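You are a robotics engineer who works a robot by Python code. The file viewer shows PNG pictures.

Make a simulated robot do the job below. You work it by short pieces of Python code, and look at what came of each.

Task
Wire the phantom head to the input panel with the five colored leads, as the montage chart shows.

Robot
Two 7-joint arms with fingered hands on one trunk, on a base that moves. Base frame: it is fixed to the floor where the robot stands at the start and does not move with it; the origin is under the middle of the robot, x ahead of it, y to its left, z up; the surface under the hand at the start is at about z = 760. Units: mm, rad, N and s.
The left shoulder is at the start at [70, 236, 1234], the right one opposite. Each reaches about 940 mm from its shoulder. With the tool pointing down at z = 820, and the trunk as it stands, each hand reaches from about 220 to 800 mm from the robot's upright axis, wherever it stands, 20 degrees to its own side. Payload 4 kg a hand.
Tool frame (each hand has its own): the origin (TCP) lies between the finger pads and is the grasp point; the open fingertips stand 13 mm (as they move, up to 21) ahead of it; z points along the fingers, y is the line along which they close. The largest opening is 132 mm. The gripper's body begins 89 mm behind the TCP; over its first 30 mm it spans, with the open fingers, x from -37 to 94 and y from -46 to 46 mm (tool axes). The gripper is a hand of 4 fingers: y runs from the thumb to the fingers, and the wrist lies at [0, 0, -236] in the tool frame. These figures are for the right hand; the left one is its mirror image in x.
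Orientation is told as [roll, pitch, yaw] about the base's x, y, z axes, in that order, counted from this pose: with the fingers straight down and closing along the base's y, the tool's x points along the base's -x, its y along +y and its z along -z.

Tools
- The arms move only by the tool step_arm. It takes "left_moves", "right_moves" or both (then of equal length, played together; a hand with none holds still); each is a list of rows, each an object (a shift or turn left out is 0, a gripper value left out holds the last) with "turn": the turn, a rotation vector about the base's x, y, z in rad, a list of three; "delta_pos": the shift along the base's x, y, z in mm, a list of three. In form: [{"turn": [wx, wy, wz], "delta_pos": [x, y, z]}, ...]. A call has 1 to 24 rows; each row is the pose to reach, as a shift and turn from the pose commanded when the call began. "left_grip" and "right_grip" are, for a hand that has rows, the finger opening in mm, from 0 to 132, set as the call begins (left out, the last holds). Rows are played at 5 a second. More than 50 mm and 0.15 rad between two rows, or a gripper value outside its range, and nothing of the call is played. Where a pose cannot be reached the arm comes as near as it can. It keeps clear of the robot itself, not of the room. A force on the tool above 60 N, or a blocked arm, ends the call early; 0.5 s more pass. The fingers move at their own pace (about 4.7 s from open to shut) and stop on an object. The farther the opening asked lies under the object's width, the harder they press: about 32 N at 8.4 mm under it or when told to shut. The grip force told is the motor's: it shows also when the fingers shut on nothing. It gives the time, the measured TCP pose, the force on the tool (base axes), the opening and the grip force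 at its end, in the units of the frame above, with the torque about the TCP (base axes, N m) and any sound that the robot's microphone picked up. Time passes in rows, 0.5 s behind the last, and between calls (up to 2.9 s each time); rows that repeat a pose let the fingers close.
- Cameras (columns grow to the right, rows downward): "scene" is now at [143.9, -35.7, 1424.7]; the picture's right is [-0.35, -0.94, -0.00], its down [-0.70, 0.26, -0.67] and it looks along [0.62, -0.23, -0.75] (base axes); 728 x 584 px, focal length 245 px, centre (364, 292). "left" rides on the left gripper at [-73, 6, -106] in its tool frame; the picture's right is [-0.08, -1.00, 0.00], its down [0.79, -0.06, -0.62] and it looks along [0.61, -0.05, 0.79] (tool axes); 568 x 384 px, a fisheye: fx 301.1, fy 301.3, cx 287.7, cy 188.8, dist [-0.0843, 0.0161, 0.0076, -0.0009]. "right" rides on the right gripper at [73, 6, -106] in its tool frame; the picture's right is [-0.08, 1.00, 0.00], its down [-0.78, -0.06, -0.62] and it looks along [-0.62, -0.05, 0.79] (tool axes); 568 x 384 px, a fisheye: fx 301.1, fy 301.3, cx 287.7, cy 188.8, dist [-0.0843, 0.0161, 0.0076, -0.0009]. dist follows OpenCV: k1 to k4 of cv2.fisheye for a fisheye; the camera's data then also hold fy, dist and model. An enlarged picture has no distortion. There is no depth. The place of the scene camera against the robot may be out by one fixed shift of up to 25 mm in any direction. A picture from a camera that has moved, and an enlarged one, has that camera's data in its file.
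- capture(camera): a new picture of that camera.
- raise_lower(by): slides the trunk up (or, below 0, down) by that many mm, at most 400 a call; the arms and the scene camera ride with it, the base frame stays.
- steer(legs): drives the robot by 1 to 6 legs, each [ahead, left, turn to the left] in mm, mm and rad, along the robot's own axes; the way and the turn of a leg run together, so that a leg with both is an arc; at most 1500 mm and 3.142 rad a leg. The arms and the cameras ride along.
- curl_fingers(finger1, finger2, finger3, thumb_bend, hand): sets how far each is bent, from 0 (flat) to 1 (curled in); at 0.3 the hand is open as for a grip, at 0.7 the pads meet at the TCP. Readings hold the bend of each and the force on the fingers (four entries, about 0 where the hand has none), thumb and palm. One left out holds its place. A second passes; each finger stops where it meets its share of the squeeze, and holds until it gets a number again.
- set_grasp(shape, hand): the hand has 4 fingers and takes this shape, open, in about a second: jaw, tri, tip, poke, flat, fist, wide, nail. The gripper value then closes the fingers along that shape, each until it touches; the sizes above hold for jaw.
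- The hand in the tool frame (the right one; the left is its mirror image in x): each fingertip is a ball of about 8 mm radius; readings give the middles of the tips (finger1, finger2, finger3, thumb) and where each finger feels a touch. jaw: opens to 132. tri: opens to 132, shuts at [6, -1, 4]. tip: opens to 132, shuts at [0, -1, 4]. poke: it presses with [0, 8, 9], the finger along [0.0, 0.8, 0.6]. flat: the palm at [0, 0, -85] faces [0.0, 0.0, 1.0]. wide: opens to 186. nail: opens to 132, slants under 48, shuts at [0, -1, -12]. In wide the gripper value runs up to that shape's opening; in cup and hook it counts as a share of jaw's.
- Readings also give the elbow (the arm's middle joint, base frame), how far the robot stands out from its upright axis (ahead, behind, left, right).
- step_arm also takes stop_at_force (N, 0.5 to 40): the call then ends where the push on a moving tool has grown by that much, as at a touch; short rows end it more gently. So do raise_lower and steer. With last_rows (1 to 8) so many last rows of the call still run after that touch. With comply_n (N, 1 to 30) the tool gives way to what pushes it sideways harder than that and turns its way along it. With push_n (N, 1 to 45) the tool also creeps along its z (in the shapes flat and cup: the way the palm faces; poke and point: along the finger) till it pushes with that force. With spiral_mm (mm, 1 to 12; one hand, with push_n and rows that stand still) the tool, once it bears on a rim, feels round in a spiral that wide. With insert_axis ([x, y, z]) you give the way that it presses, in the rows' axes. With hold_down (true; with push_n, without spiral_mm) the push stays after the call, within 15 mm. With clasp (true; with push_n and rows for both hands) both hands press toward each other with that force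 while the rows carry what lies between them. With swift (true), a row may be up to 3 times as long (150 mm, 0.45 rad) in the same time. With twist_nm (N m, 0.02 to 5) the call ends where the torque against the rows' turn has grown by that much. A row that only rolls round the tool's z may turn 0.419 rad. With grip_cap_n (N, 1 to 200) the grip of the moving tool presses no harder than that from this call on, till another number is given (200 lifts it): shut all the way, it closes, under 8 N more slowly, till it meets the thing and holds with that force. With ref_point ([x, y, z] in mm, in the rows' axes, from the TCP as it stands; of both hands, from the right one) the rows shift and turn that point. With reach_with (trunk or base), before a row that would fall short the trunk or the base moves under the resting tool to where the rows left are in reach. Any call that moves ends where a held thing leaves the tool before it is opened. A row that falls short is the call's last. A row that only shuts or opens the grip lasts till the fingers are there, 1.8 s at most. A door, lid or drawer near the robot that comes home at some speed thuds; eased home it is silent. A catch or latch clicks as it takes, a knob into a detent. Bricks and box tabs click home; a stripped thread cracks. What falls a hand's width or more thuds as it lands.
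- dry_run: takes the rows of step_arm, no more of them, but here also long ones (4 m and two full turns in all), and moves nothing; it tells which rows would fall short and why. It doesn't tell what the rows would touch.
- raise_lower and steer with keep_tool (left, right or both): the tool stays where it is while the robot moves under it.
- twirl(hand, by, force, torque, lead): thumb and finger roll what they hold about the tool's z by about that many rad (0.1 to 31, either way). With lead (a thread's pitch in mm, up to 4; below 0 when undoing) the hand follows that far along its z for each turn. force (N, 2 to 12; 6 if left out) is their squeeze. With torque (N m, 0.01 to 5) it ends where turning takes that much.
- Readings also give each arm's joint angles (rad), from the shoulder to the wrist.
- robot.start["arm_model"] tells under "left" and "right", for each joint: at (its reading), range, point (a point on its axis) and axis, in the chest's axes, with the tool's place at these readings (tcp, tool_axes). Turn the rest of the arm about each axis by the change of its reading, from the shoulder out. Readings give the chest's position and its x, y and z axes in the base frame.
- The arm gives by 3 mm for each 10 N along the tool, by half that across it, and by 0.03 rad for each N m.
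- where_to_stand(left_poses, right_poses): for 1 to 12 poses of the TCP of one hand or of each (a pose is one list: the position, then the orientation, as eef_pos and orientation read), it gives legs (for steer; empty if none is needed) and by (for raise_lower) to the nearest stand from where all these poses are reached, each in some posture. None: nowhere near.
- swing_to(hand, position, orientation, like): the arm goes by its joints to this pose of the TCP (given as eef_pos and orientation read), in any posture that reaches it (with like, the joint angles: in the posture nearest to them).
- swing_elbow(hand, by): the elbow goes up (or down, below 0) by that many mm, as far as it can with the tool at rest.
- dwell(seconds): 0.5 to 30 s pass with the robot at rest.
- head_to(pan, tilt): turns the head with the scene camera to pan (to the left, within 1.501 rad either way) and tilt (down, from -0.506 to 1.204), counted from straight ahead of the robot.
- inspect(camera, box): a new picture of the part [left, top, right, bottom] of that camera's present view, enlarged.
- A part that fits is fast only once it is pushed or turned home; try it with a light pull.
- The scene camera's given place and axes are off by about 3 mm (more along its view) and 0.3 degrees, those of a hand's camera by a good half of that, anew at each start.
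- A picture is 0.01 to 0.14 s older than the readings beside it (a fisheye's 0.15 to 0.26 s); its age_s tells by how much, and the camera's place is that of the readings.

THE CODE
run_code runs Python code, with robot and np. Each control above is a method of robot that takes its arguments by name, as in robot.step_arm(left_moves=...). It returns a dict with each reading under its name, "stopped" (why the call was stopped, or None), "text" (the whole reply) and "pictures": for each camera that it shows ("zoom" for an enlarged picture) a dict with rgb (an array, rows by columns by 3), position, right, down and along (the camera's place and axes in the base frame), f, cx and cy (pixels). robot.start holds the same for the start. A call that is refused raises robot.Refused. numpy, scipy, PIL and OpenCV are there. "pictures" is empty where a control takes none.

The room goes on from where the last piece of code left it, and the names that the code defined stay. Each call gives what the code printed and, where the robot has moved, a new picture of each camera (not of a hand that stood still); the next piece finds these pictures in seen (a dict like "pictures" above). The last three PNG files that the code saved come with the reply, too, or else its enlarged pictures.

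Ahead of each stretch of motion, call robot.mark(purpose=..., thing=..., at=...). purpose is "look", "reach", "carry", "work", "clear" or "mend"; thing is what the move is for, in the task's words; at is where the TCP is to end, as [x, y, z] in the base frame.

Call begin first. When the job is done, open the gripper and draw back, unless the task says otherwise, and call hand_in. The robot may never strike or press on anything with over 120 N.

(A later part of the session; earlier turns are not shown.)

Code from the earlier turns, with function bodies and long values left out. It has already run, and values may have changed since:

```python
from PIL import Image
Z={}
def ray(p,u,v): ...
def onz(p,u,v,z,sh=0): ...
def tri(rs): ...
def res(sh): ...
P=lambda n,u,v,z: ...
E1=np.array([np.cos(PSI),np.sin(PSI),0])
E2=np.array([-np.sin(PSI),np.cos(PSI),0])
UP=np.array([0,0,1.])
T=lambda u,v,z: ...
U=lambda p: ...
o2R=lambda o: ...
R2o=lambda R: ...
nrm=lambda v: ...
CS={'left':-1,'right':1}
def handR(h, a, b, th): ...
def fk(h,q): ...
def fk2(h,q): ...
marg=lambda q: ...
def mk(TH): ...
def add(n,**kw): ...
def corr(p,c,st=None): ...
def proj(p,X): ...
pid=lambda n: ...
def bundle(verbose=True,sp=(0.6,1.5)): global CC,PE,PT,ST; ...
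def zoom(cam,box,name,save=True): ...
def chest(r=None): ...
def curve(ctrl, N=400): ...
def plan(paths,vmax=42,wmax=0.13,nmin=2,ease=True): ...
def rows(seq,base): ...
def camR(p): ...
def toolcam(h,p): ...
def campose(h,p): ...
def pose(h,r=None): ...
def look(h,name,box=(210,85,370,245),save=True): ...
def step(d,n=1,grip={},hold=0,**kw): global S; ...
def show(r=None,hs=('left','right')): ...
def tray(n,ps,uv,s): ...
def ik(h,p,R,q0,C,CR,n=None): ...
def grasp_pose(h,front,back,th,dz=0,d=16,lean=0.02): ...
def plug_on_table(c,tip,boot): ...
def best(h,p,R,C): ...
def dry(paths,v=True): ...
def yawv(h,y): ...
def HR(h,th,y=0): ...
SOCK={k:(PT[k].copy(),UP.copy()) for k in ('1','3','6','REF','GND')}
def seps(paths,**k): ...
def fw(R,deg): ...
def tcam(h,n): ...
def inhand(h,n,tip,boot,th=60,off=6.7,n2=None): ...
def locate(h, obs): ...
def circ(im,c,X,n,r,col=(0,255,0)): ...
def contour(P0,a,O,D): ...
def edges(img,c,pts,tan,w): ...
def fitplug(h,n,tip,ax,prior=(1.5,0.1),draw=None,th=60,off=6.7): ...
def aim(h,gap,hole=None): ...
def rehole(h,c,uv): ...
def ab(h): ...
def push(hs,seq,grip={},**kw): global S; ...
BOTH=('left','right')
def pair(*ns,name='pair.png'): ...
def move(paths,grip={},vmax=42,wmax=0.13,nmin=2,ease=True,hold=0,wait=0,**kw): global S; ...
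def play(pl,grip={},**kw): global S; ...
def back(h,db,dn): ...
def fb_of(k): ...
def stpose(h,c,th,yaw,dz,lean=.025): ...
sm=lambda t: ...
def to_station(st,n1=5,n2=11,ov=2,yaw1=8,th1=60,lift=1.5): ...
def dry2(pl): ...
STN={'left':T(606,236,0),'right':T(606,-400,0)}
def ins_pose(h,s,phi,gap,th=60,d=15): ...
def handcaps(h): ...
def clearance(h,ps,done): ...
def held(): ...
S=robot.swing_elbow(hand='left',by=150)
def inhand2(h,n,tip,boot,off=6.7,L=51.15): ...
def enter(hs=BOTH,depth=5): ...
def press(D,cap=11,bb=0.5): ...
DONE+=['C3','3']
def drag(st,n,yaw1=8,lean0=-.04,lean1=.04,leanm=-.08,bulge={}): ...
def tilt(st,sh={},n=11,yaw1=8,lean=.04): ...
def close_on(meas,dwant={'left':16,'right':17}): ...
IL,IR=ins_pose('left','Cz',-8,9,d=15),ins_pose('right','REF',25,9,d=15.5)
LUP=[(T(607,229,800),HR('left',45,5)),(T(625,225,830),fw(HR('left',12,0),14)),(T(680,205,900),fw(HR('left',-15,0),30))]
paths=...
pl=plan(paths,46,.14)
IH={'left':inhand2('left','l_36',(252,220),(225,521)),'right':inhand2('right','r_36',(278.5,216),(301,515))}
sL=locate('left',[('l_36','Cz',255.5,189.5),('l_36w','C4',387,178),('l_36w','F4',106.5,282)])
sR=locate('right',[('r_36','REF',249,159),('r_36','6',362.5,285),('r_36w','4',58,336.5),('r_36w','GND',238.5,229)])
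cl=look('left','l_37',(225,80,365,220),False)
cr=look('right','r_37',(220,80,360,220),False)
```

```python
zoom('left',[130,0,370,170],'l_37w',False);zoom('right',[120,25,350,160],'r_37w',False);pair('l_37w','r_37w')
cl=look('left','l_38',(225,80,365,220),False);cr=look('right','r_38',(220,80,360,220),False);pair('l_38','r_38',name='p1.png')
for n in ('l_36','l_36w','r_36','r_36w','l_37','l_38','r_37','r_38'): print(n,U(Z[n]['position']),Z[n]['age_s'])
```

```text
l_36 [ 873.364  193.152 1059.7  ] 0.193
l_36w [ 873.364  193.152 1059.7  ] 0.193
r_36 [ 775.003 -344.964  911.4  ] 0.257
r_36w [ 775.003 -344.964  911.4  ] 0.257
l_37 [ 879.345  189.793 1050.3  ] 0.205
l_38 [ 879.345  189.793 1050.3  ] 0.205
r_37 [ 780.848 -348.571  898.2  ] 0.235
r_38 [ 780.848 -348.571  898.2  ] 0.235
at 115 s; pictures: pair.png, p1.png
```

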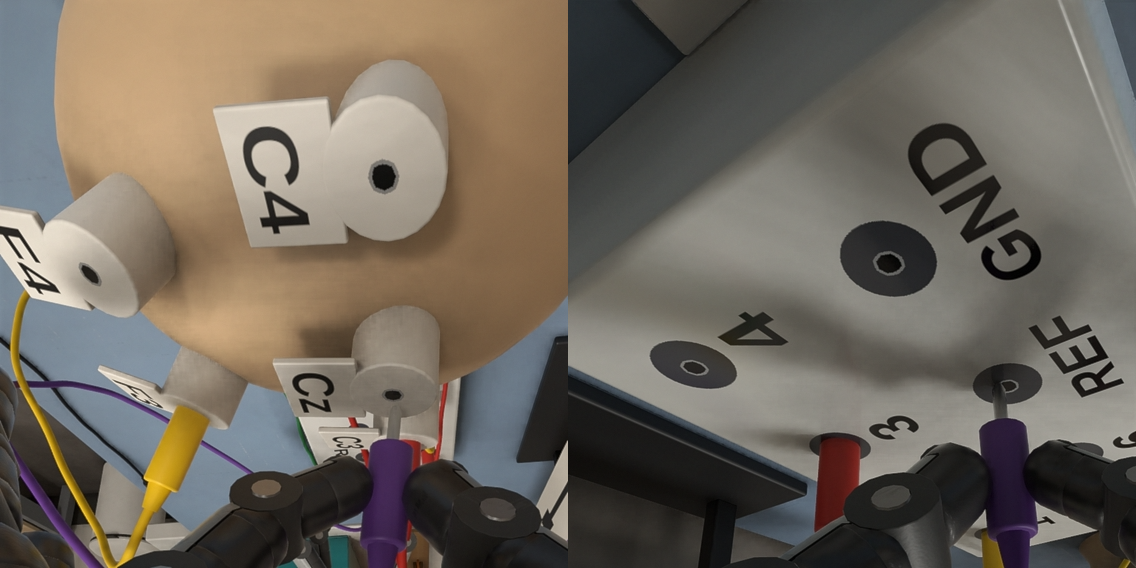

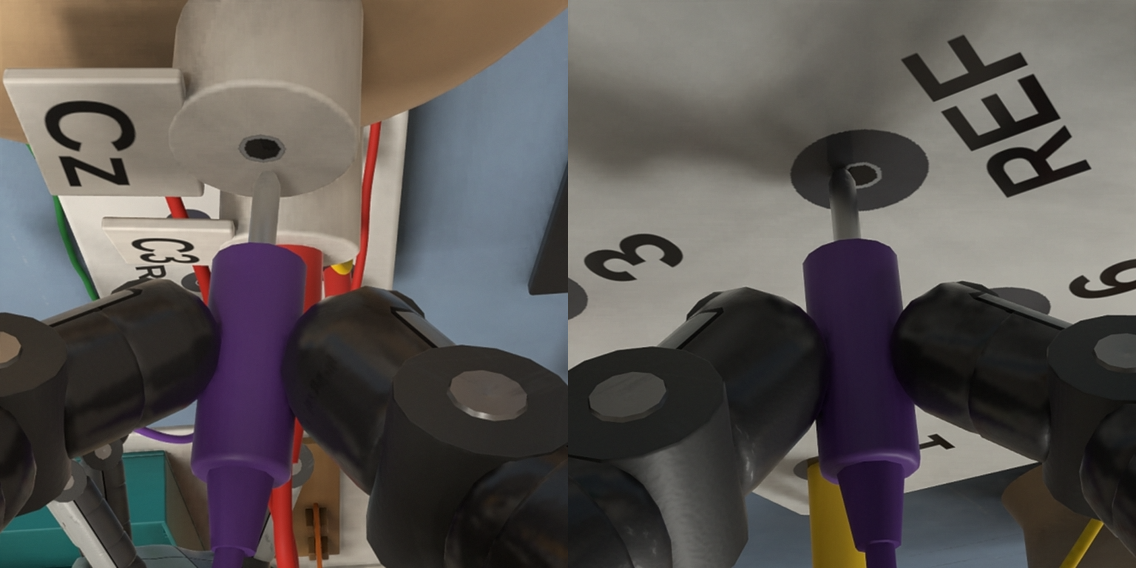

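```python
IH={'left':inhand2('left','l_38',(269,170),(231,551)),'right':inhand2('right','r_38',(273,165),(309,545))}
sL=locate('left',[('l_38','Cz',262,148),('l_37w','C4',383.5,176),('l_37w','F4',90,272.5)])
sR=locate('right',[('r_38','REF',291.5,174.5),('r_37w','4',126,367.5),('r_37w','GND',320.5,263)])
HOLE={'left':(PT['Cz']+sL,SOCK['Cz'][1]),'right':(PT['REF']+sR,UP)}
rehole('left',cl,(262,148));rehole('right',cr,(291.5,174.5))
robot.mark(purpose='work',thing='purple lead',at=list(aim('left',-14)[0]))
enter()
cl=look('left','l_39',(225,80,365,220),False);cr=look('right','r_39',(220,80,360,220),False);pair('l_39','r_39')
```

```text
left tip [-11.6  -0.5  31.4] axis [-0.53  -0.05   0.847] th 58.0
right tip [11.9 -0.1 31.9] axis [ 0.529 -0.041  0.847] th 58.0
left shift [-1.2  2.5  0.5] res [0.5  0.18 0.67]
right shift [-1.6  1.7  3.4] res [0.16 0.12 0.09]
left hole moved [-0.2 -0.3  0.4] gap 2.2 lat [ 1.  -1.8  0.1]
right hole moved [-0.1 -0.  -0.1] gap -0.4 lat [ 1.4 -2.4  0. ]
t 117.0 stopped None []
  left [872.1  73.3 991.9] F [-0.5 -0.2  1.6] w 5.7 g 2.9 [0.1, 3.3, 0.1, 0.0, 3.3, 0.1] [0.4, 11.6, 6.2] [0.3, -12.2, 3.7] touch [None, [2.4, 6.7, 6.3], None, [2.1, -4.8, 5.1]] q [1.121, 0.567, -1.323, 1.068, -1.157, 0.171, -1.323]
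  right [ 834.3 -241.6  841.1] F [-0.8  0.2  1.4] w 6.1 g 2.9 [0.1, 4.0, 0.0, 0.0, 3.7, 0.0] [-0.3, 11.9, 5.1] [0.3, -11.7, 4.7] touch [None, [-1.8, 5.6, 6.3], None, [-2.3, -4.8, 4.5]] q [1.089, 0.618, -1.937, 1.164, -0.379, 0.182, -0.545]
  err left [-1.2 -1.1  2.1] [-0.001 -0.001 -0.001] rows 6
  err right [0.7 0.7 1.1] [-0.001  0.001 -0.   ] rows 6
at 117 s; pictures: scene, right, left, pair.png
```

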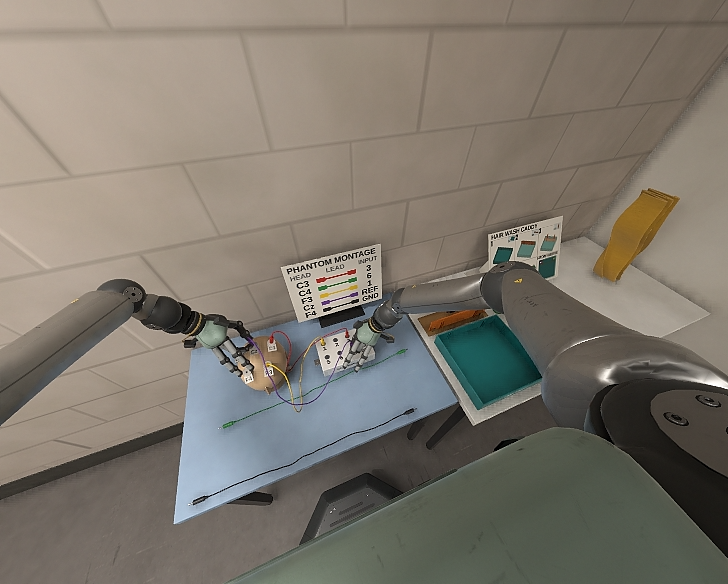

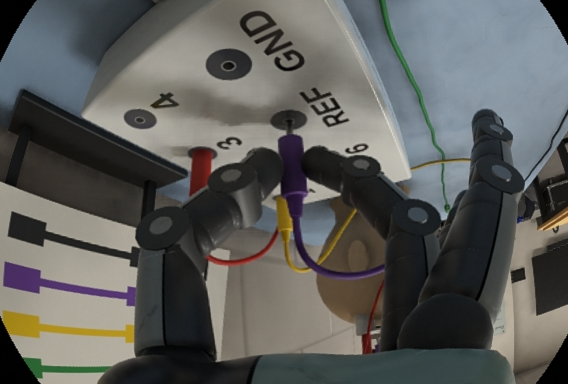

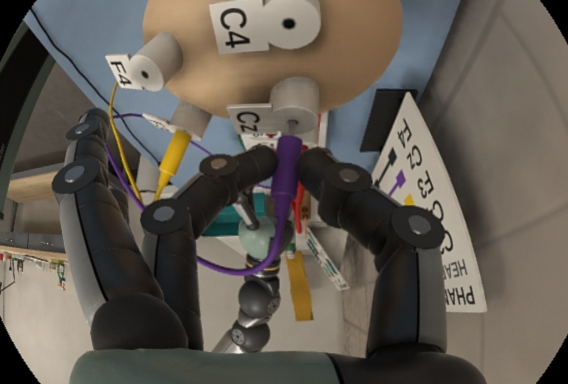

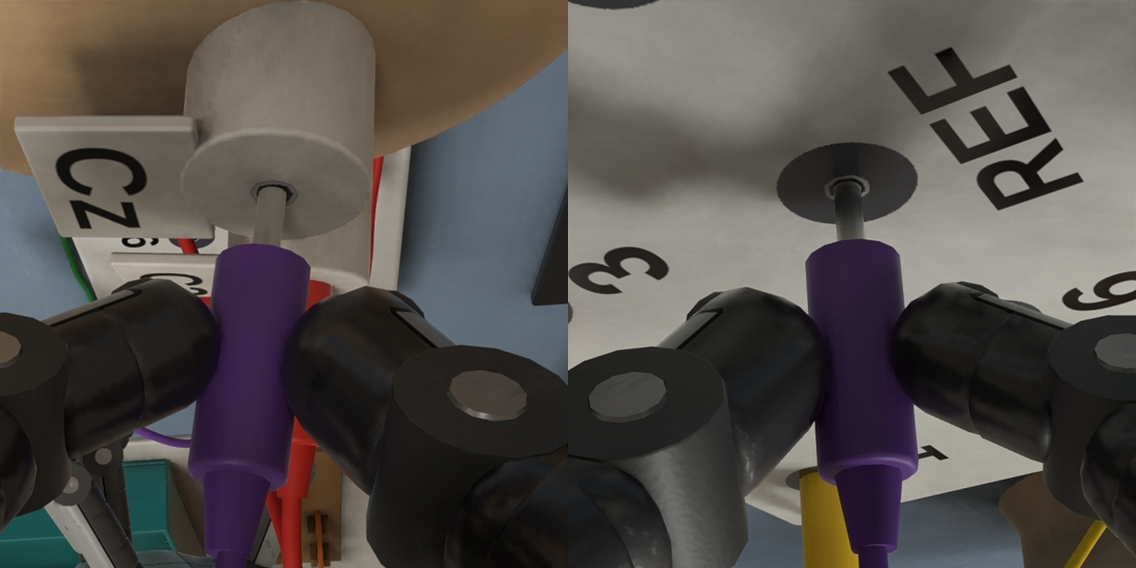

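```python
press({'left':16.8,'right':17.0})
cl=look('left','l_40',(225,80,365,220),False);cr=look('right','r_40',(220,80,360,220),False);pair('l_40','r_40')
```

```text
t 118.8 stopped None ['heard: snap, snap']
  left [873.4  72.3 977.5] F [-0.9  1.4 10.1] w 7.2 g 11.1 [0.0, 12.1, 0.1, 0.0, 11.6, 0.0] [-0.5, 10.7, 4.7] [-0.2, -11.1, 3.5] touch [None, [1.0, 6.2, 6.3], None, [2.3, -3.6, 2.9]] q [1.115, 0.539, -1.34, 1.004, -1.138, 0.188, -1.356]
  right [ 834.6 -242.2  827.5] F [-1.4 -1.5  9.6] w 6.7 g 10.8 [0.0, 13.2, 0.0, 0.0, 12.0, 0.0] [0.0, 10.5, 4.6] [-0.4, -10.2, 2.1] touch [None, [-1.3, 6.5, 5.0], None, [-2.0, -5.6, 4.0]] q [1.059, 0.586, -1.936, 1.094, -0.361, 0.211, -0.557]
   left F a,b,y [-10.1  -1.4   0.3]
   right F a,b,y [-9.6 -1.9  0.9]
at 119 s; pictures: scene, right, left, pair.png
```

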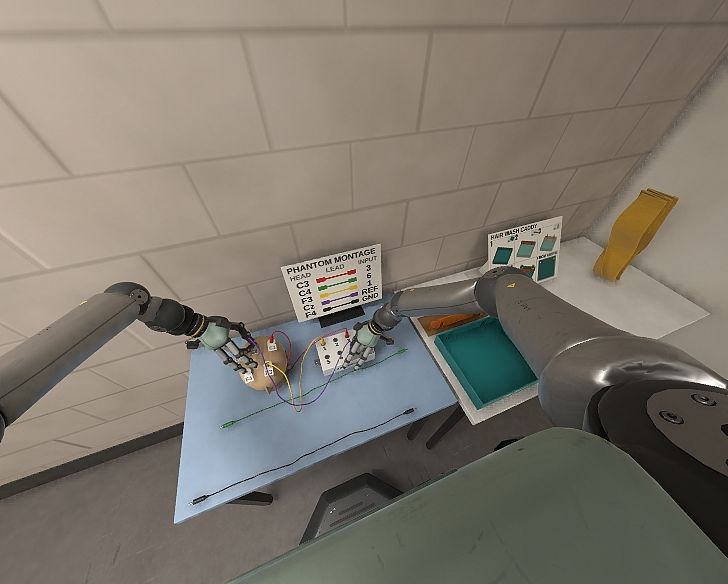

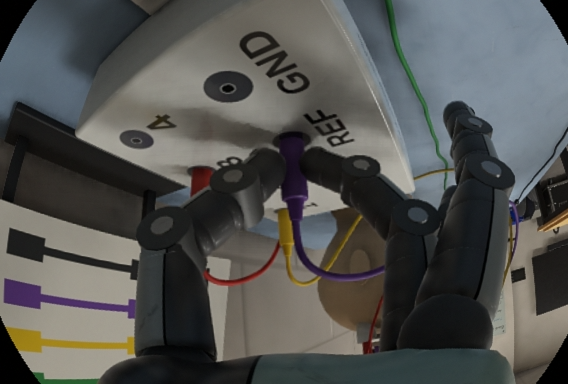

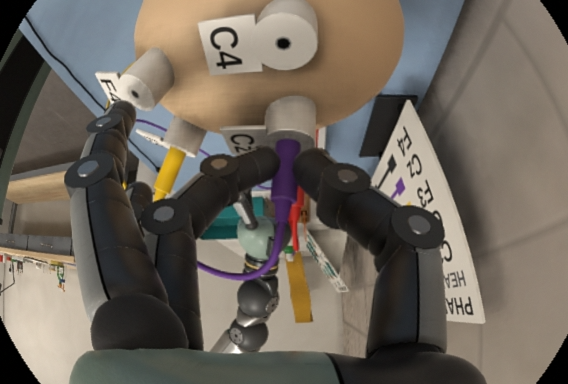

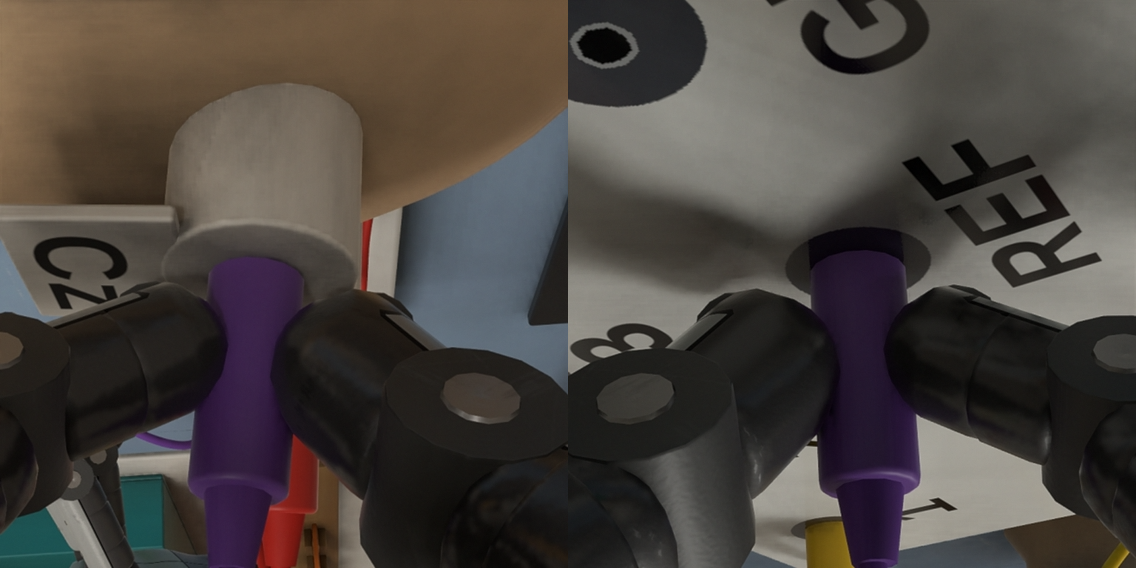

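```python
push(BOTH,{'left':[(.8,-.1),(1.5,-.2),(1.5,-.2),(-2.5,-.4),(-6.2,-.5)],'right':[(1,-.2),(2,-.4),(2,-.4),(-2.3,-.5),(-6.3,-.6)]})
cl=look('left','l_41',(225,80,365,220),False);cr=look('right','r_41',(220,80,360,220),False);pair('l_41','r_41')
zoom('scene',[205,305,415,440],'s41');
```

```text
t 120.3 stopped None []
  left [874.4  73.6 980. ] F [0.9 0.8 0.9] w 7.1 g 8.0 [0.0, 10.5, 0.0, 0.0, 10.7, 0.1] [-0.5, 10.7, 4.7] [-0.2, -11.1, 3.5] touch [None, [1.4, 5.9, 6.6], None, [2.3, -4.7, 3.9]] q [1.115, 0.548, -1.335, 1.026, -1.143, 0.18, -1.344]
  right [ 834.2 -242.   828.1] F [-0.5  0.3 -1.9] w 6.9 g 5.5 [0.0, 8.5, 0.1, 0.0, 8.3, 0.0] [0.0, 10.5, 4.6] [-0.4, -10.2, 2.1] touch [None, [-1.8, 6.1, 4.5], None, [-2.1, -5.4, 4.7]] q [1.065, 0.597, -1.934, 1.117, -0.37, 0.199, -0.555]
   left F a,b,y [-0.8 -1.  -0.9]
   right F a,b,y [1.9 0.1 0.5]
at 120 s; pictures: scene, pair.png, s41.png
```

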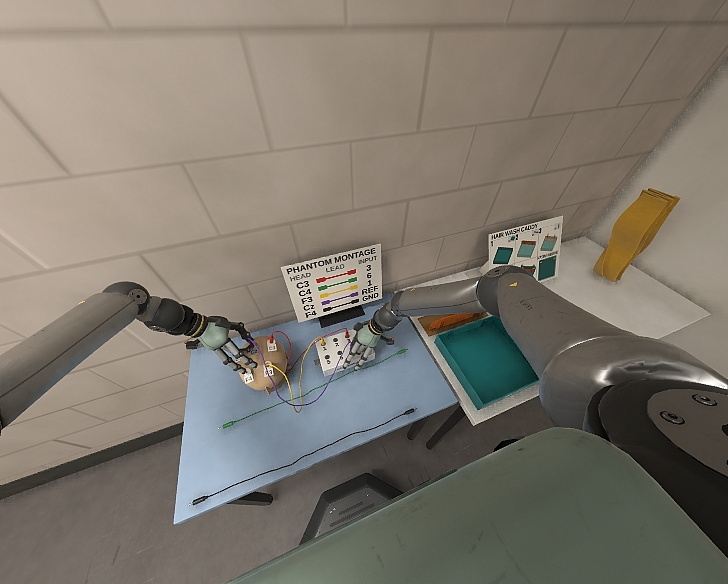

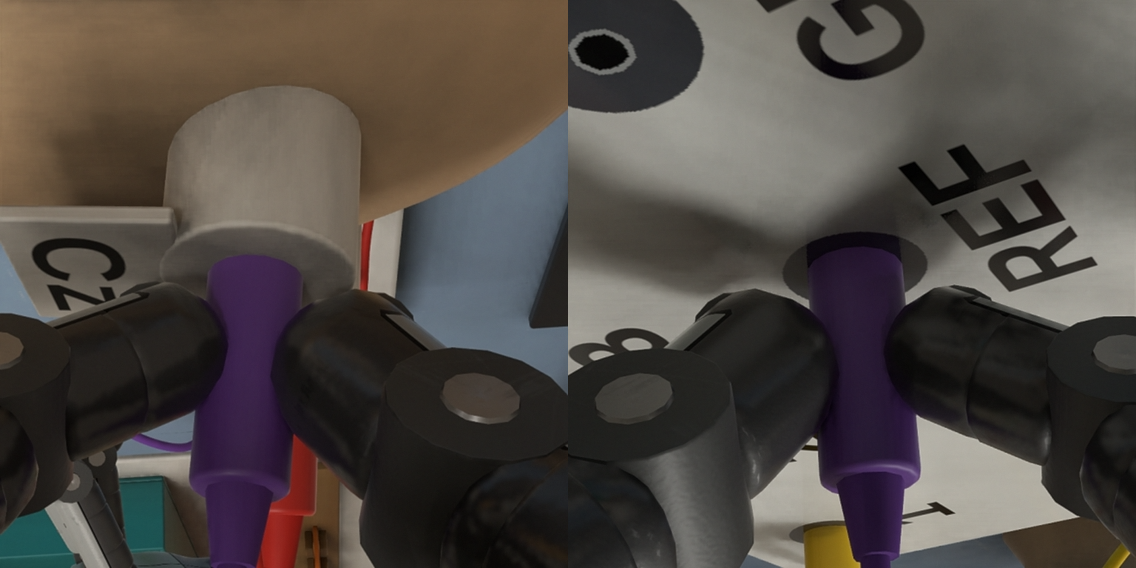

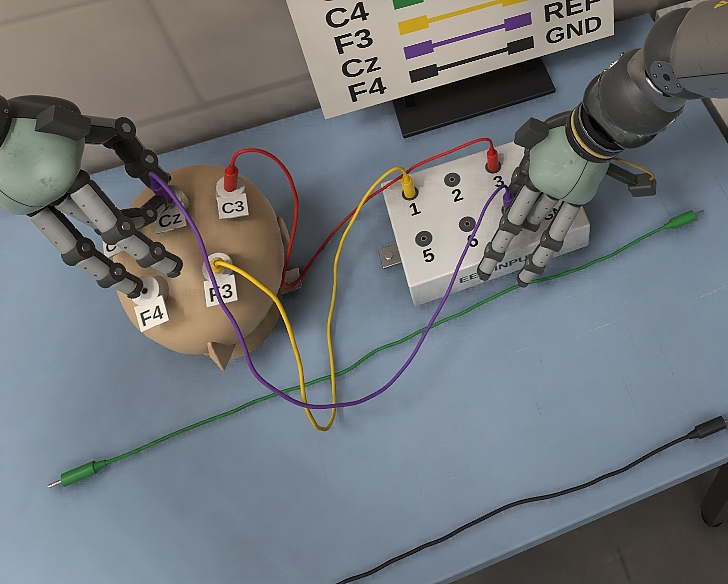

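```python
push(['left'],[(-1,0),(-2.0,-.2)])
look('left','l_42',(225,80,365,220),False)
DONE+=['Cz','REF']
G={'left':grasp_pose('left',*fb_of('gL'),0,dz=17,d=15,lean=-.02),'right':grasp_pose('right',*fb_of('gR'),0,dz=17,d=15,lean=-.02)}
paths={'left':[back('left',40,45),(T(810,215,1000),HR('left',-15,3)),(G['left'][0]+UP*70+E2*8,G['left'][1]),G['left']],
'right':[back('right',40,55),(T(790,-390,890),HR('right',-10,-5)),(G['right'][0]+UP*40,G['right'][1]),G['right']]}
pl=plan(paths);print([clearance(h,pl[h][2:],DONE) for h in BOTH])
robot.mark(purpose='reach',thing='green lead',at=list(G['left'][0]-UP*17))
if 'every' in dry(paths):
    move(paths,grip={'left':20,'right':20},wait=3,vmax=38,grip_cap_n=200)
    cl=look('left','l_43',(180,60,400,280));cr=look('right','r_43',(180,60,400,280));Image.fromarray(Z['l_42']['rgb']).save('l_42.png')
```

```text
t 121.2 stopped None []
  left [873.3  73.1 981.4] F [ 1.6  1.7 -2.8] w 4.9 g 8.3 [0.1, 5.3, 0.0, 0.0, 5.0, 0.0] [0.1, 12.1, 6.3] [0.1, -12.4, 4.1] touch [None, [0.5, 5.3, 5.6], None, [1.4, -5.2, 4.6]] q [1.115, 0.552, -1.333, 1.031, -1.145, 0.178, -1.34]
   left F a,b,y [ 3.  -1.9 -1.1]
[(65.4, 'dist', 'Cz', 0), (48.1, 'dist', 'REF', 0)]
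rows 11 every row is in reach
t 125.7 stopped None []
  left [741.7 212.7 791.8] F [ 0.5  0.5 -0.1] w 17.9 g 0.0 [0.1, 0.0, 0.0, 0.1, 0.0, 0.1] [-0.3, 18.7, 6.4] [-0.4, -20.5, 4.4] touch None q [0.887, 0.644, -1.58, 1.164, -0.96, -0.307, -1.094]
  right [ 776.  -423.1  793.3] F [ 0.5 -0.3  0.2] w 20.4 g 0.0 [0.0, 0.0, 0.1, 0.0, 0.1, 0.0] [-0.5, 17.6, 5.2] [-0.7, -20.2, 4.4] touch None q [1.18, 0.559, -2.21, 1.0, -0.691, 0.126, -1.018]
  err left [-1.3 -3.9 -0.2] [-0.001 -0.002 -0.005] rows 15
  err right [-1.8 -0.6  1.3] [ 0.003  0.003 -0.006] rows 15
at 126 s; pictures: scene, right, left, l_43.png, r_43.png, l_42.png
```

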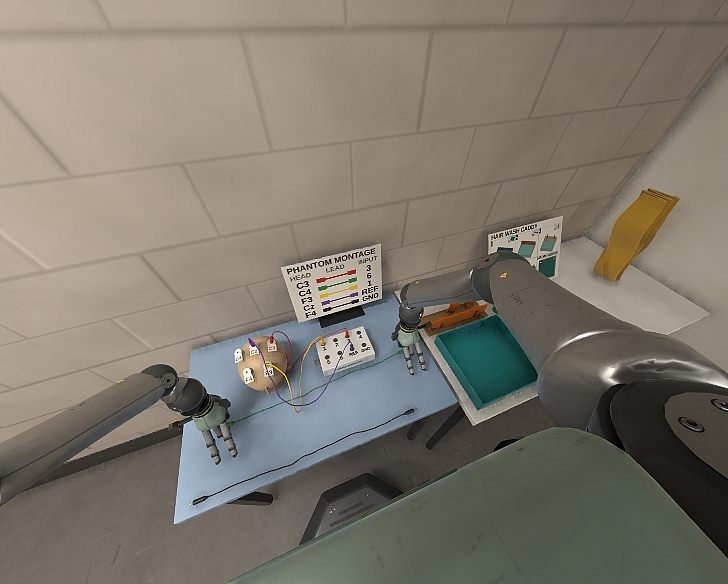

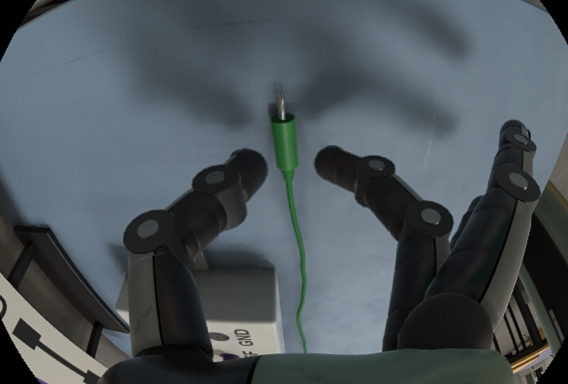

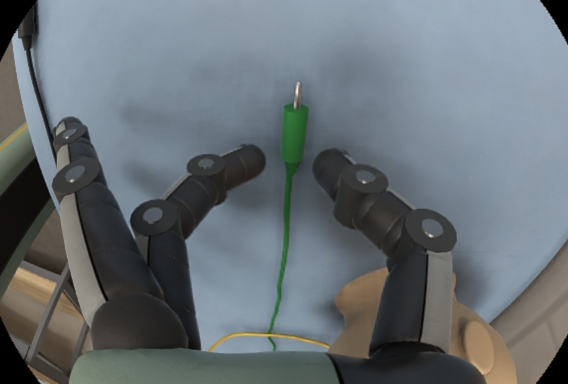

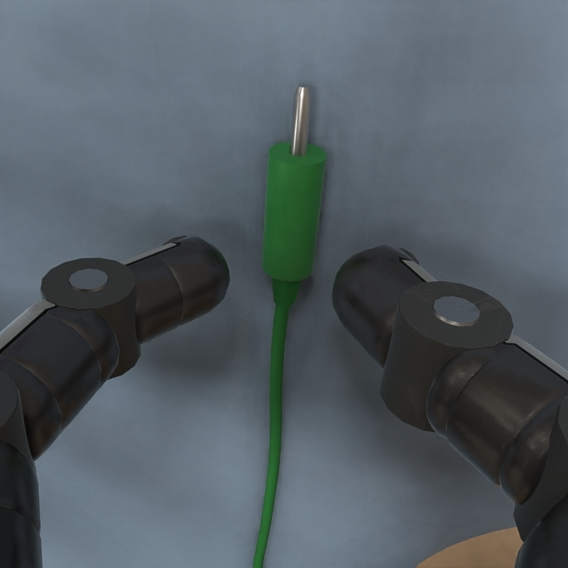

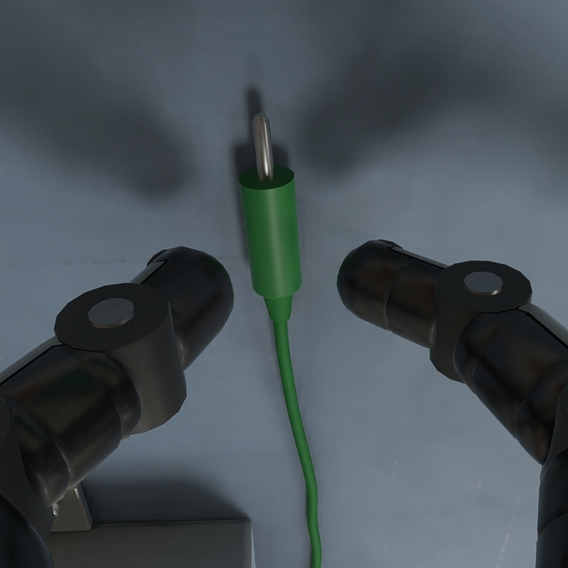

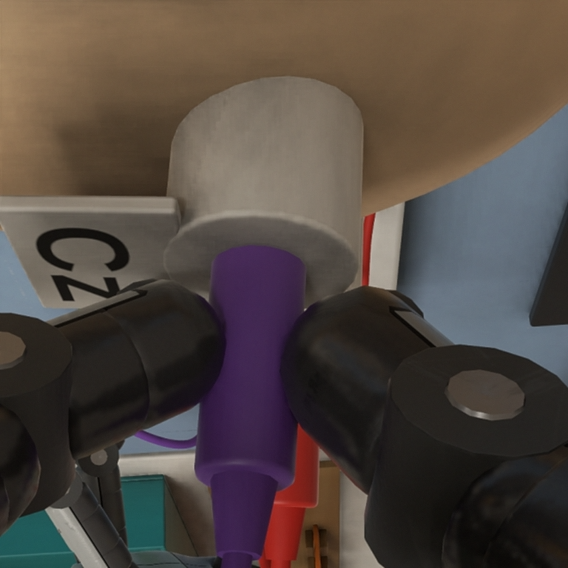

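```python
FB={'left':plug_on_table(cl,(304,87),(284,305)),'right':plug_on_table(cr,(261,113),(280,319))}
G={h:grasp_pose(h,*FB[h],0,dz=-0.2,d=15,lean=-.01) for h in FB}
move({h:[(G[h][0]+UP*8,G[h][1]),G[h]] for h in G},vmax=6)
if not S['stopped'] and all(S[h+'_force'][2]<12 for h in BOTH):
    step({h:UP*np.clip((S[h+'_force'][2]-2.5)/2.5,-1.3,3) for h in BOTH},n=1,hold=3,grip={'left':0,'right':0},grip_cap_n=3.5)
cl=look('left','l_44',save=False);cr=look('right','r_44',save=False);pair('l_44','r_44',name='p1.png')
if held():
    pl=drag(STN,10,yaw1=5);pl={h:[(p+UP*(1.0 if i<9 else 0),R) for i,(p,R) in enumerate(v)] for h,v in pl.items()}
    robot.mark(purpose='carry',thing='green lead',at=list(pl['left'][-1][0]))
    if 'every' in dry2(pl):
        play(pl)
        cl=look('left','l_45',save=False);cr=look('right','r_45',save=False);pair('l_45','r_45')
```

```text
plug [743.9 218.2 765.7] len 51.7 dir [-0.054  0.999  0.   ]
plug [ 778.4 -421.6  765.7] len 51.4 dir [ 0.05  -0.999  0.   ]
t 127.0 stopped None []
  left [741.9 216.6 775.1] F [ 0.1 -0.6 -0.5] w 17.9 g 0.1 [0.0, 0.0, 0.0, 0.1, 0.3, 0.1] [-0.3, 18.7, 6.4] [-0.4, -20.5, 4.4] touch None q [0.866, 0.618, -1.59, 1.103, -0.916, -0.3, -1.119]
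  right [ 777.6 -420.6  774.5] F [ 1.5 -1.5  4.9] w 20.6 g 0.0 [0.1, 0.1, 0.0, 0.1, 4.5, 0.0] [-0.5, 17.6, 5.2] [0.4, -19.3, 3.9] touch [None, None, None, [-0.6, -21.7, 14.7]] q [1.133, 0.517, -2.21, 0.918, -0.661, 0.14, -1.025]
  err left [-1.1 -0.6  0.5] [ 0.003 -0.001  0.003] rows 5
  err right [ 0.2  0.1 -0.1] [-0.001 -0.    -0.002] rows 5
t 128.3 stopped None []
  left [742.7 217.6 775.4] F [ 0.2 -0.1  2.7] w 7.3 g 3.5 [0.2, 4.0, 0.1, 0.1, 5.7, 0.0] [0.5, 9.5, 4.6] [-0.7, -14.1, 3.2] touch [None, [0.4, 5.1, 7.3], None, [1.3, -10.9, 8.2]] q [0.866, 0.618, -1.59, 1.1, -0.915, -0.3, -1.121]
  right [ 776.7 -419.7  773.3] F [ 0.5  0.6 -0.1] w 9.3 g 3.7 [0.1, 2.7, 0.0, 0.1, 2.7, 0.0] [-0.1, 11.9, 4.7] [0.1, -12.2, 3.0] touch [None, [0.2, 6.5, 6.4], None, [-0.7, -5.0, 7.3]] q [1.133, 0.517, -2.21, 0.92, -0.663, 0.141, -1.025]
held [True, True]
every row is in reach
t 130.8 stopped None []
  left [600.8 236.1 775.1] F [ 0.1  0.4 -0.4] w 7.2 g 4.0 [0.1, 2.9, 0.0, 0.1, 2.9, 0.0] [0.5, 9.5, 4.6] [-0.7, -14.1, 3.2] touch [None, [0.5, 3.6, 6.9], None, [0.4, -7.3, 5.8]] q [0.705, 0.929, -1.663, 1.614, -0.696, -0.517, -1.187]
  right [ 604.8 -399.6  773.7] F [0.5 0.3 3.3] w 7.7 g 3.2 [0.0, 3.6, 0.0, 0.0, 4.5, 0.1] [-0.1, 11.9, 4.7] [-0.2, -11.2, 3.6] touch [None, [0.2, 5.6, 8.0], None, [0.0, -4.8, 7.3]] q [1.052, 0.869, -2.19, 1.606, -0.504, -0.382, -1.03]
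  err left [-4.  0. -0.] [-0.007  0.006 -0.001] rows 10
  err right [-0.   0.5 -1.4] [-0.002 -0.003  0.003] rows 10
at 131 s; pictures: scene, right, left, p1.png, pair.png
```

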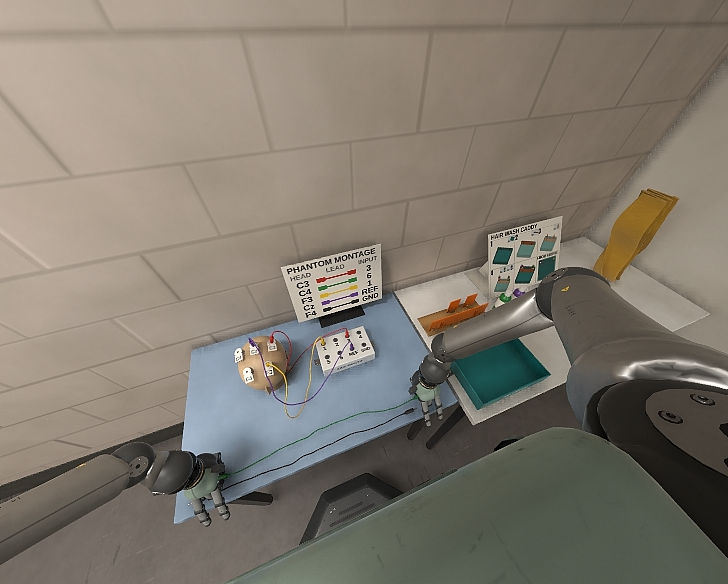

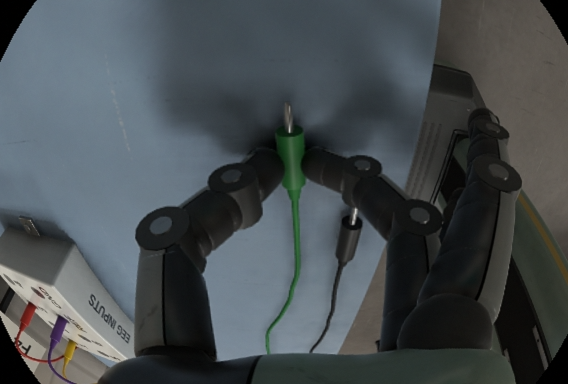

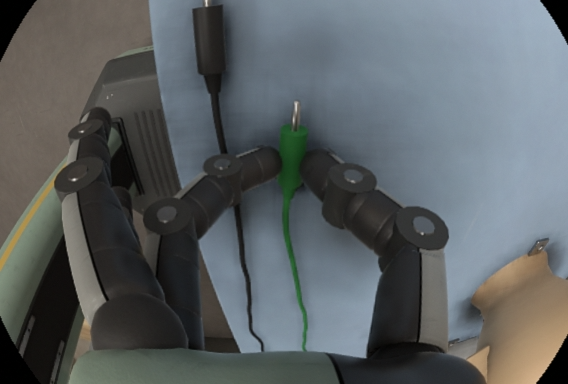

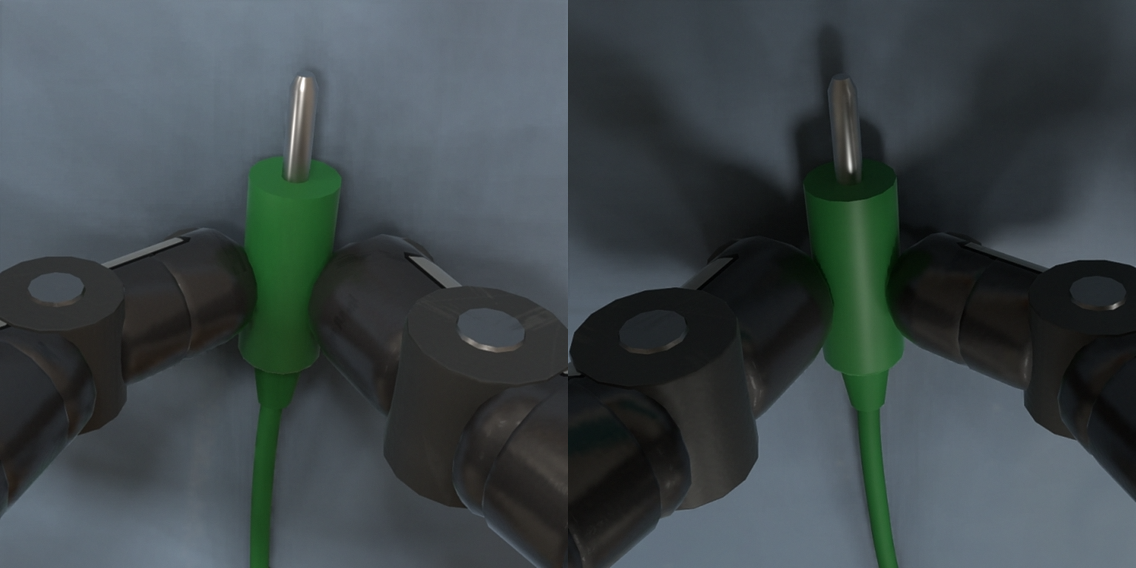

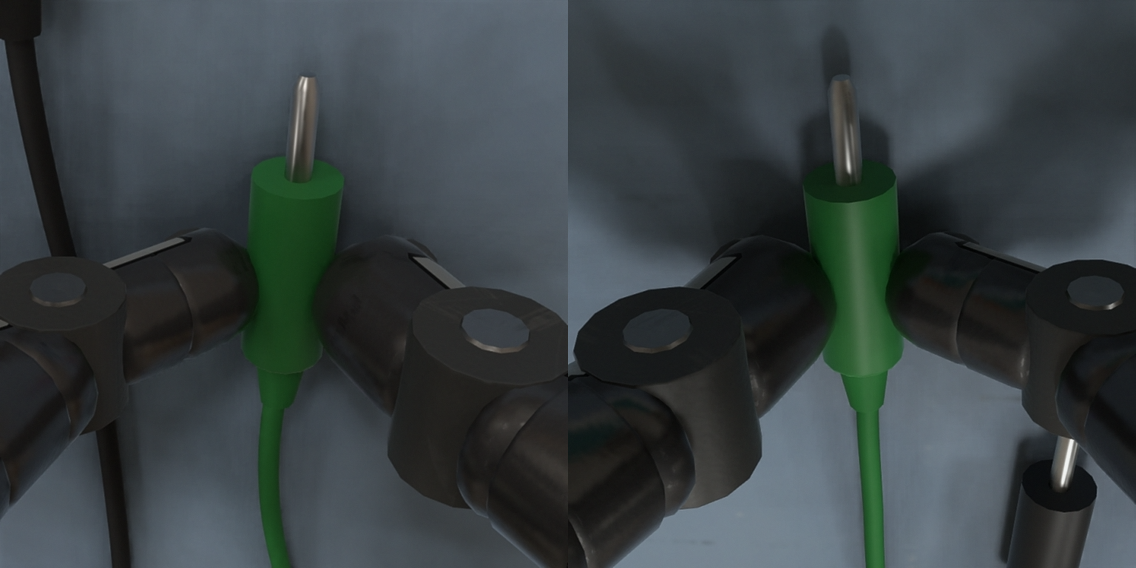

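```python
def tilt(y0,y1,sh={},n=11,lean=.035,dzs={}):
    pl={}
    for h in BOTH:
        p,R=pose(h);c=p+R@np.array([0,-1,4.2])
        pl[h]=[stpose(h,c+yawv(h,y0)*sh.get(h,0)*sm(i/n),60*sm(i/n),y0+(y1-y0)*sm(i/n),dzs.get(h,0)+(1.5 if i<n-1 else (0.3 if i<n else -0.5)),lean=lean) for i in range(1,n+1)]
    return pl
print([U(pose(h)[0]) for h in BOTH])
pl=tilt(5,2,dzs={'left':pose('left')[0][2]-775.5,'right':pose('right')[0][2]-774.0})
if 'every' in dry2(pl):
    robot.mark(purpose='reach',thing='green lead',at=list(pl['left'][-1][0]))
    play(pl,grip={'left':19,'right':19},grip_cap_n=200)
    cl=look('left','l_46',save=False);cr=look('right','r_46',save=False);pair('l_46','r_46')
    zoom('scene',[215,310,385,430],'s46')
```

```text
[array([603.752, 235.997, 776.745]), array([ 607.066, -399.656,  776.317])]
every row is in reach
t 134.3 stopped None []
  left [602.7 232.6 771.4] F [-0.5 -0.3  3.1] w 18.3 g 0.1 [0.1, 3.5, 0.1, 0.0, 0.0, 0.1] [0.7, 17.4, 4.7] [0.0, -19.7, 4.3] touch [None, [4.7, 16.3, 15.3], None, None] q [0.375, 0.176, -1.136, 0.805, -1.068, -1.805, -1.094]
  right [ 603.6 -396.3  771.6] F [ 0.1 -0.8  3.4] w 19.3 g 0.0 [0.0, 2.9, 0.0, 0.0, 0.3, 0.0] [0.4, 17.1, 4.9] [0.3, -18.6, 4.2] touch [None, [-4.8, 15.5, 14.1], None, None] q [0.703, -0.141, -2.477, 0.497, -1.466, -0.452, -0.278]
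  err left [-1.   0.3 -1.1] [ 0.005 -0.006 -0.004] rows 11
  err right [-3.4 -0.4 -1.9] [ 0.001 -0.002 -0.002] rows 11
at 134 s; pictures: scene, right, left, pair.png, s46.png
```

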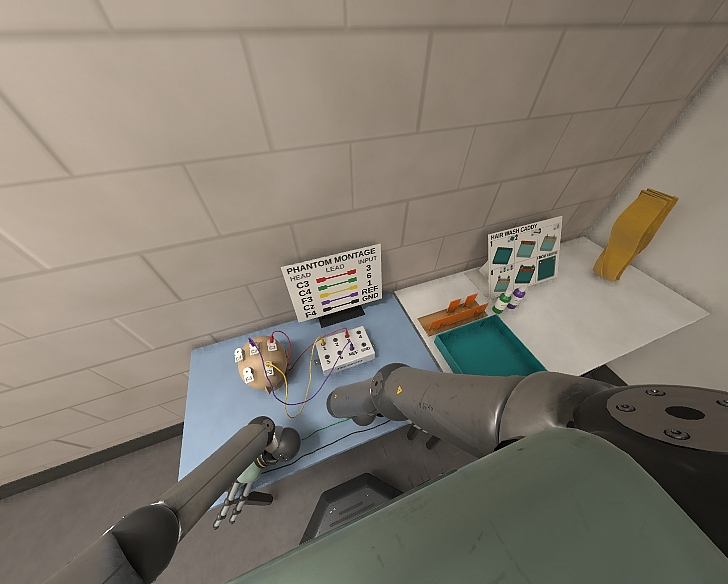

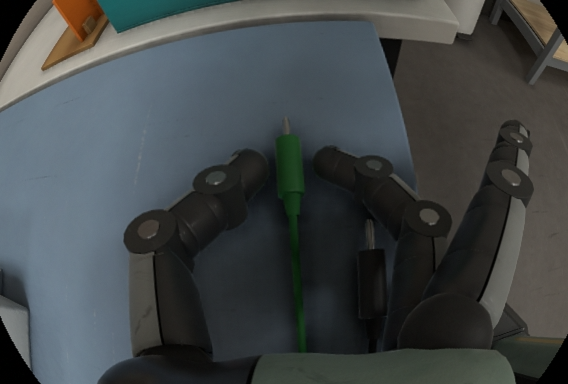

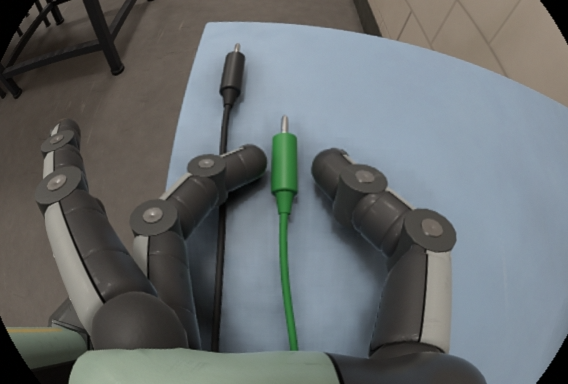

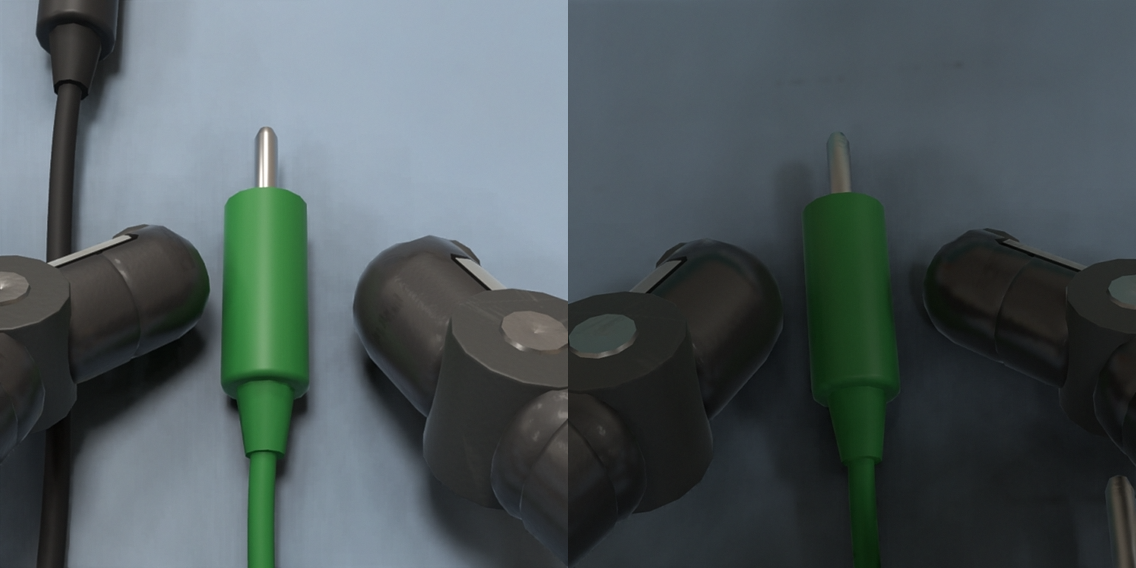

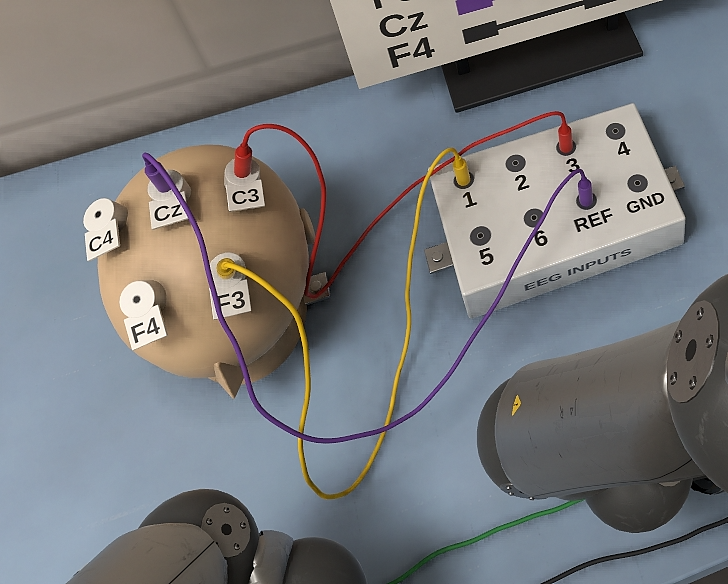

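```python
IL,IR=ins_pose('left','C4',15,9,d=16),ins_pose('right','6',37,9,d=16)
print(clearance('left',[ins_pose('left','C4',15,-14,d=16)],DONE),clearance('right',[ins_pose('right','6',37,-14,d=16)],DONE))
close_on({'left':('l_46',(266.5,127),(264,453)),'right':('r_46',(269,131),(293,459))},{'left':16,'right':16.5})
paths={'left':LUP+[(T(705,120,1070),fw(HR('left',-22,0),24)),(T(765,45,1185),fw(HR('left',-32,-10),18)),(T(875,60,1175),fw(HR('left',-40,-12),8)),(ins_pose('left','C4',15,100)[0]+E1*25,IL[1]),IL],
'right':[(T(606,-392,803),HR('right',42,2)),(T(608,-380,870),HR('right',18,2)),(T(660,-320,1070),fw(HR('right',-15,-10),12)),(T(770,-260,1160),fw(IR[1],8)),(T(865,-200,1120),IR[1]),(IR[0]+T(15,12,90),IR[1]),IR]}
if held():
    robot.mark(purpose='carry',thing='green lead',at=list(IL[0]))
    step({'left':(UP*10,-E1*0.04),'right':(UP*10,E1*0.05)},n=3)
    look('left','l_47',save=False);look('right','r_47',save=False)
    pl=plan(paths,46,.14);cs=[clearance(h,pl[h],DONE) for h in BOTH];print(cs)
    if held() and min(c[0] for c in cs)>8 and 'every' in dry(paths):
        move(paths,vmax=48,wmax=.14)
        cl=look('left','l_48',(215,60,385,230),False);cr=look('right','r_48',(205,60,375,230),False);pair('l_48','r_48',name='p1.png')
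        zoom('left',[130,40,370,210],'l_48w',False);zoom('right',[110,20,370,170],'r_48w',False);pair('l_48w','r_48w')
```

```text
(44.6, 'dist', 'Cz', 0) (12.0, 'prox', 'REF', 0)
left tip [-11.3   2.9  33. ] axis [-0.5    0.034  0.866] len 51.0
 d 16.569695483721862 yaw 0.03401394570620919
right tip [11.1 -0.9 32.7] axis [ 0.5   -0.026  0.866] len 51.4
 d 16.17762255007089 yaw 0.025659624651720947
t 135.7 stopped None []
  left [603.2 234.5 772.2] F [-1.   0.4  7.3] w 6.8 g 5.6 [0.0, 8.0, 0.0, 0.0, 5.7, 0.1] [0.3, 13.1, 4.6] [0.0, -12.3, 2.4] touch [None, [3.2, 9.0, 10.4], None, [2.7, -8.1, 8.3]] q [0.384, 0.162, -1.127, 0.771, -1.052, -1.799, -1.105]
  right [ 604.1 -396.7  771.6] F [-0.  -0.6  4.8] w 7.2 g 4.6 [0.0, 5.9, 0.0, 0.0, 7.7, 0.1] [1.0, 12.1, 4.9] [0.0, -13.6, 3.1] touch [None, [-2.2, 6.8, 7.5], None, [-2.3, -8.7, 8.0]] q [0.7, -0.143, -2.487, 0.508, -1.468, -0.466, -0.276]
held [True, True]
t 137.5 stopped None []
  left [602.7 234.3 780.2] F [-0.9  0.3  0. ] w 6.5 g 2.8 [0.0, 3.0, 0.0, 0.0, 2.9, 0.0] [0.3, 13.1, 4.6] [0.0, -12.4, 4.0] touch [None, [1.0, 7.2, 6.5], None, [2.4, -5.0, 5.5]] q [0.335, 0.206, -1.018, 0.892, -1.126, -1.859, -1.087]
  right [ 604.1 -396.3  780.6] F [ 0.9 -0.   0.1] w 4.4 g 3.3 [0.0, 3.3, 0.0, 0.0, 3.3, 0.0] [-0.1, 11.9, 6.1] [0.1, -13.0, 4.0] touch [None, [-2.4, 5.8, 7.8], None, [-2.3, -4.8, 4.5]] q [0.815, -0.086, -2.527, 0.778, -1.466, -0.415, -0.129]
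[(50.9, 'dist', 'Cz', 24), (14.6, 'mid', 'REF', 24)]
held [True, True]
rows 27 every row is in reach
t 144.5 stopped None []
  left [867.4 136.  988.1] F [-0.5 -0.2 -0.3] w 5.8 g 3.4 [0.1, 3.0, 0.0, 0.0, 2.7, 0.1] [-0.4, 12.8, 6.1] [0.0, -12.4, 4.0] touch [None, [1.5, 6.9, 6.1], None, [2.0, -5.2, 3.9]] q [0.738, 0.785, -0.895, 1.218, -0.993, 0.23, -1.213]
  right [ 833.  -193.   855.7] F [-1.  -0.1  0.1] w 4.3 g 3.3 [0.0, 3.3, 0.1, 0.0, 3.4, 0.1] [-0.1, 11.9, 6.1] [-0.7, -11.4, 3.9] touch [None, [-2.1, 6.1, 7.2], None, [-1.8, -5.1, 5.0]] q [1.1, 0.604, -1.93, 1.344, -0.347, -0.11, -0.302]
  err left [-1.7 -1.   0.1] [ 0.003  0.001 -0.004] rows 25
  err right [ 1.8  0.5 -0. ] [ 0.004 -0.007  0.002] rows 25
at 144 s; pictures: scene, right, left, p1.png, pair.png
```

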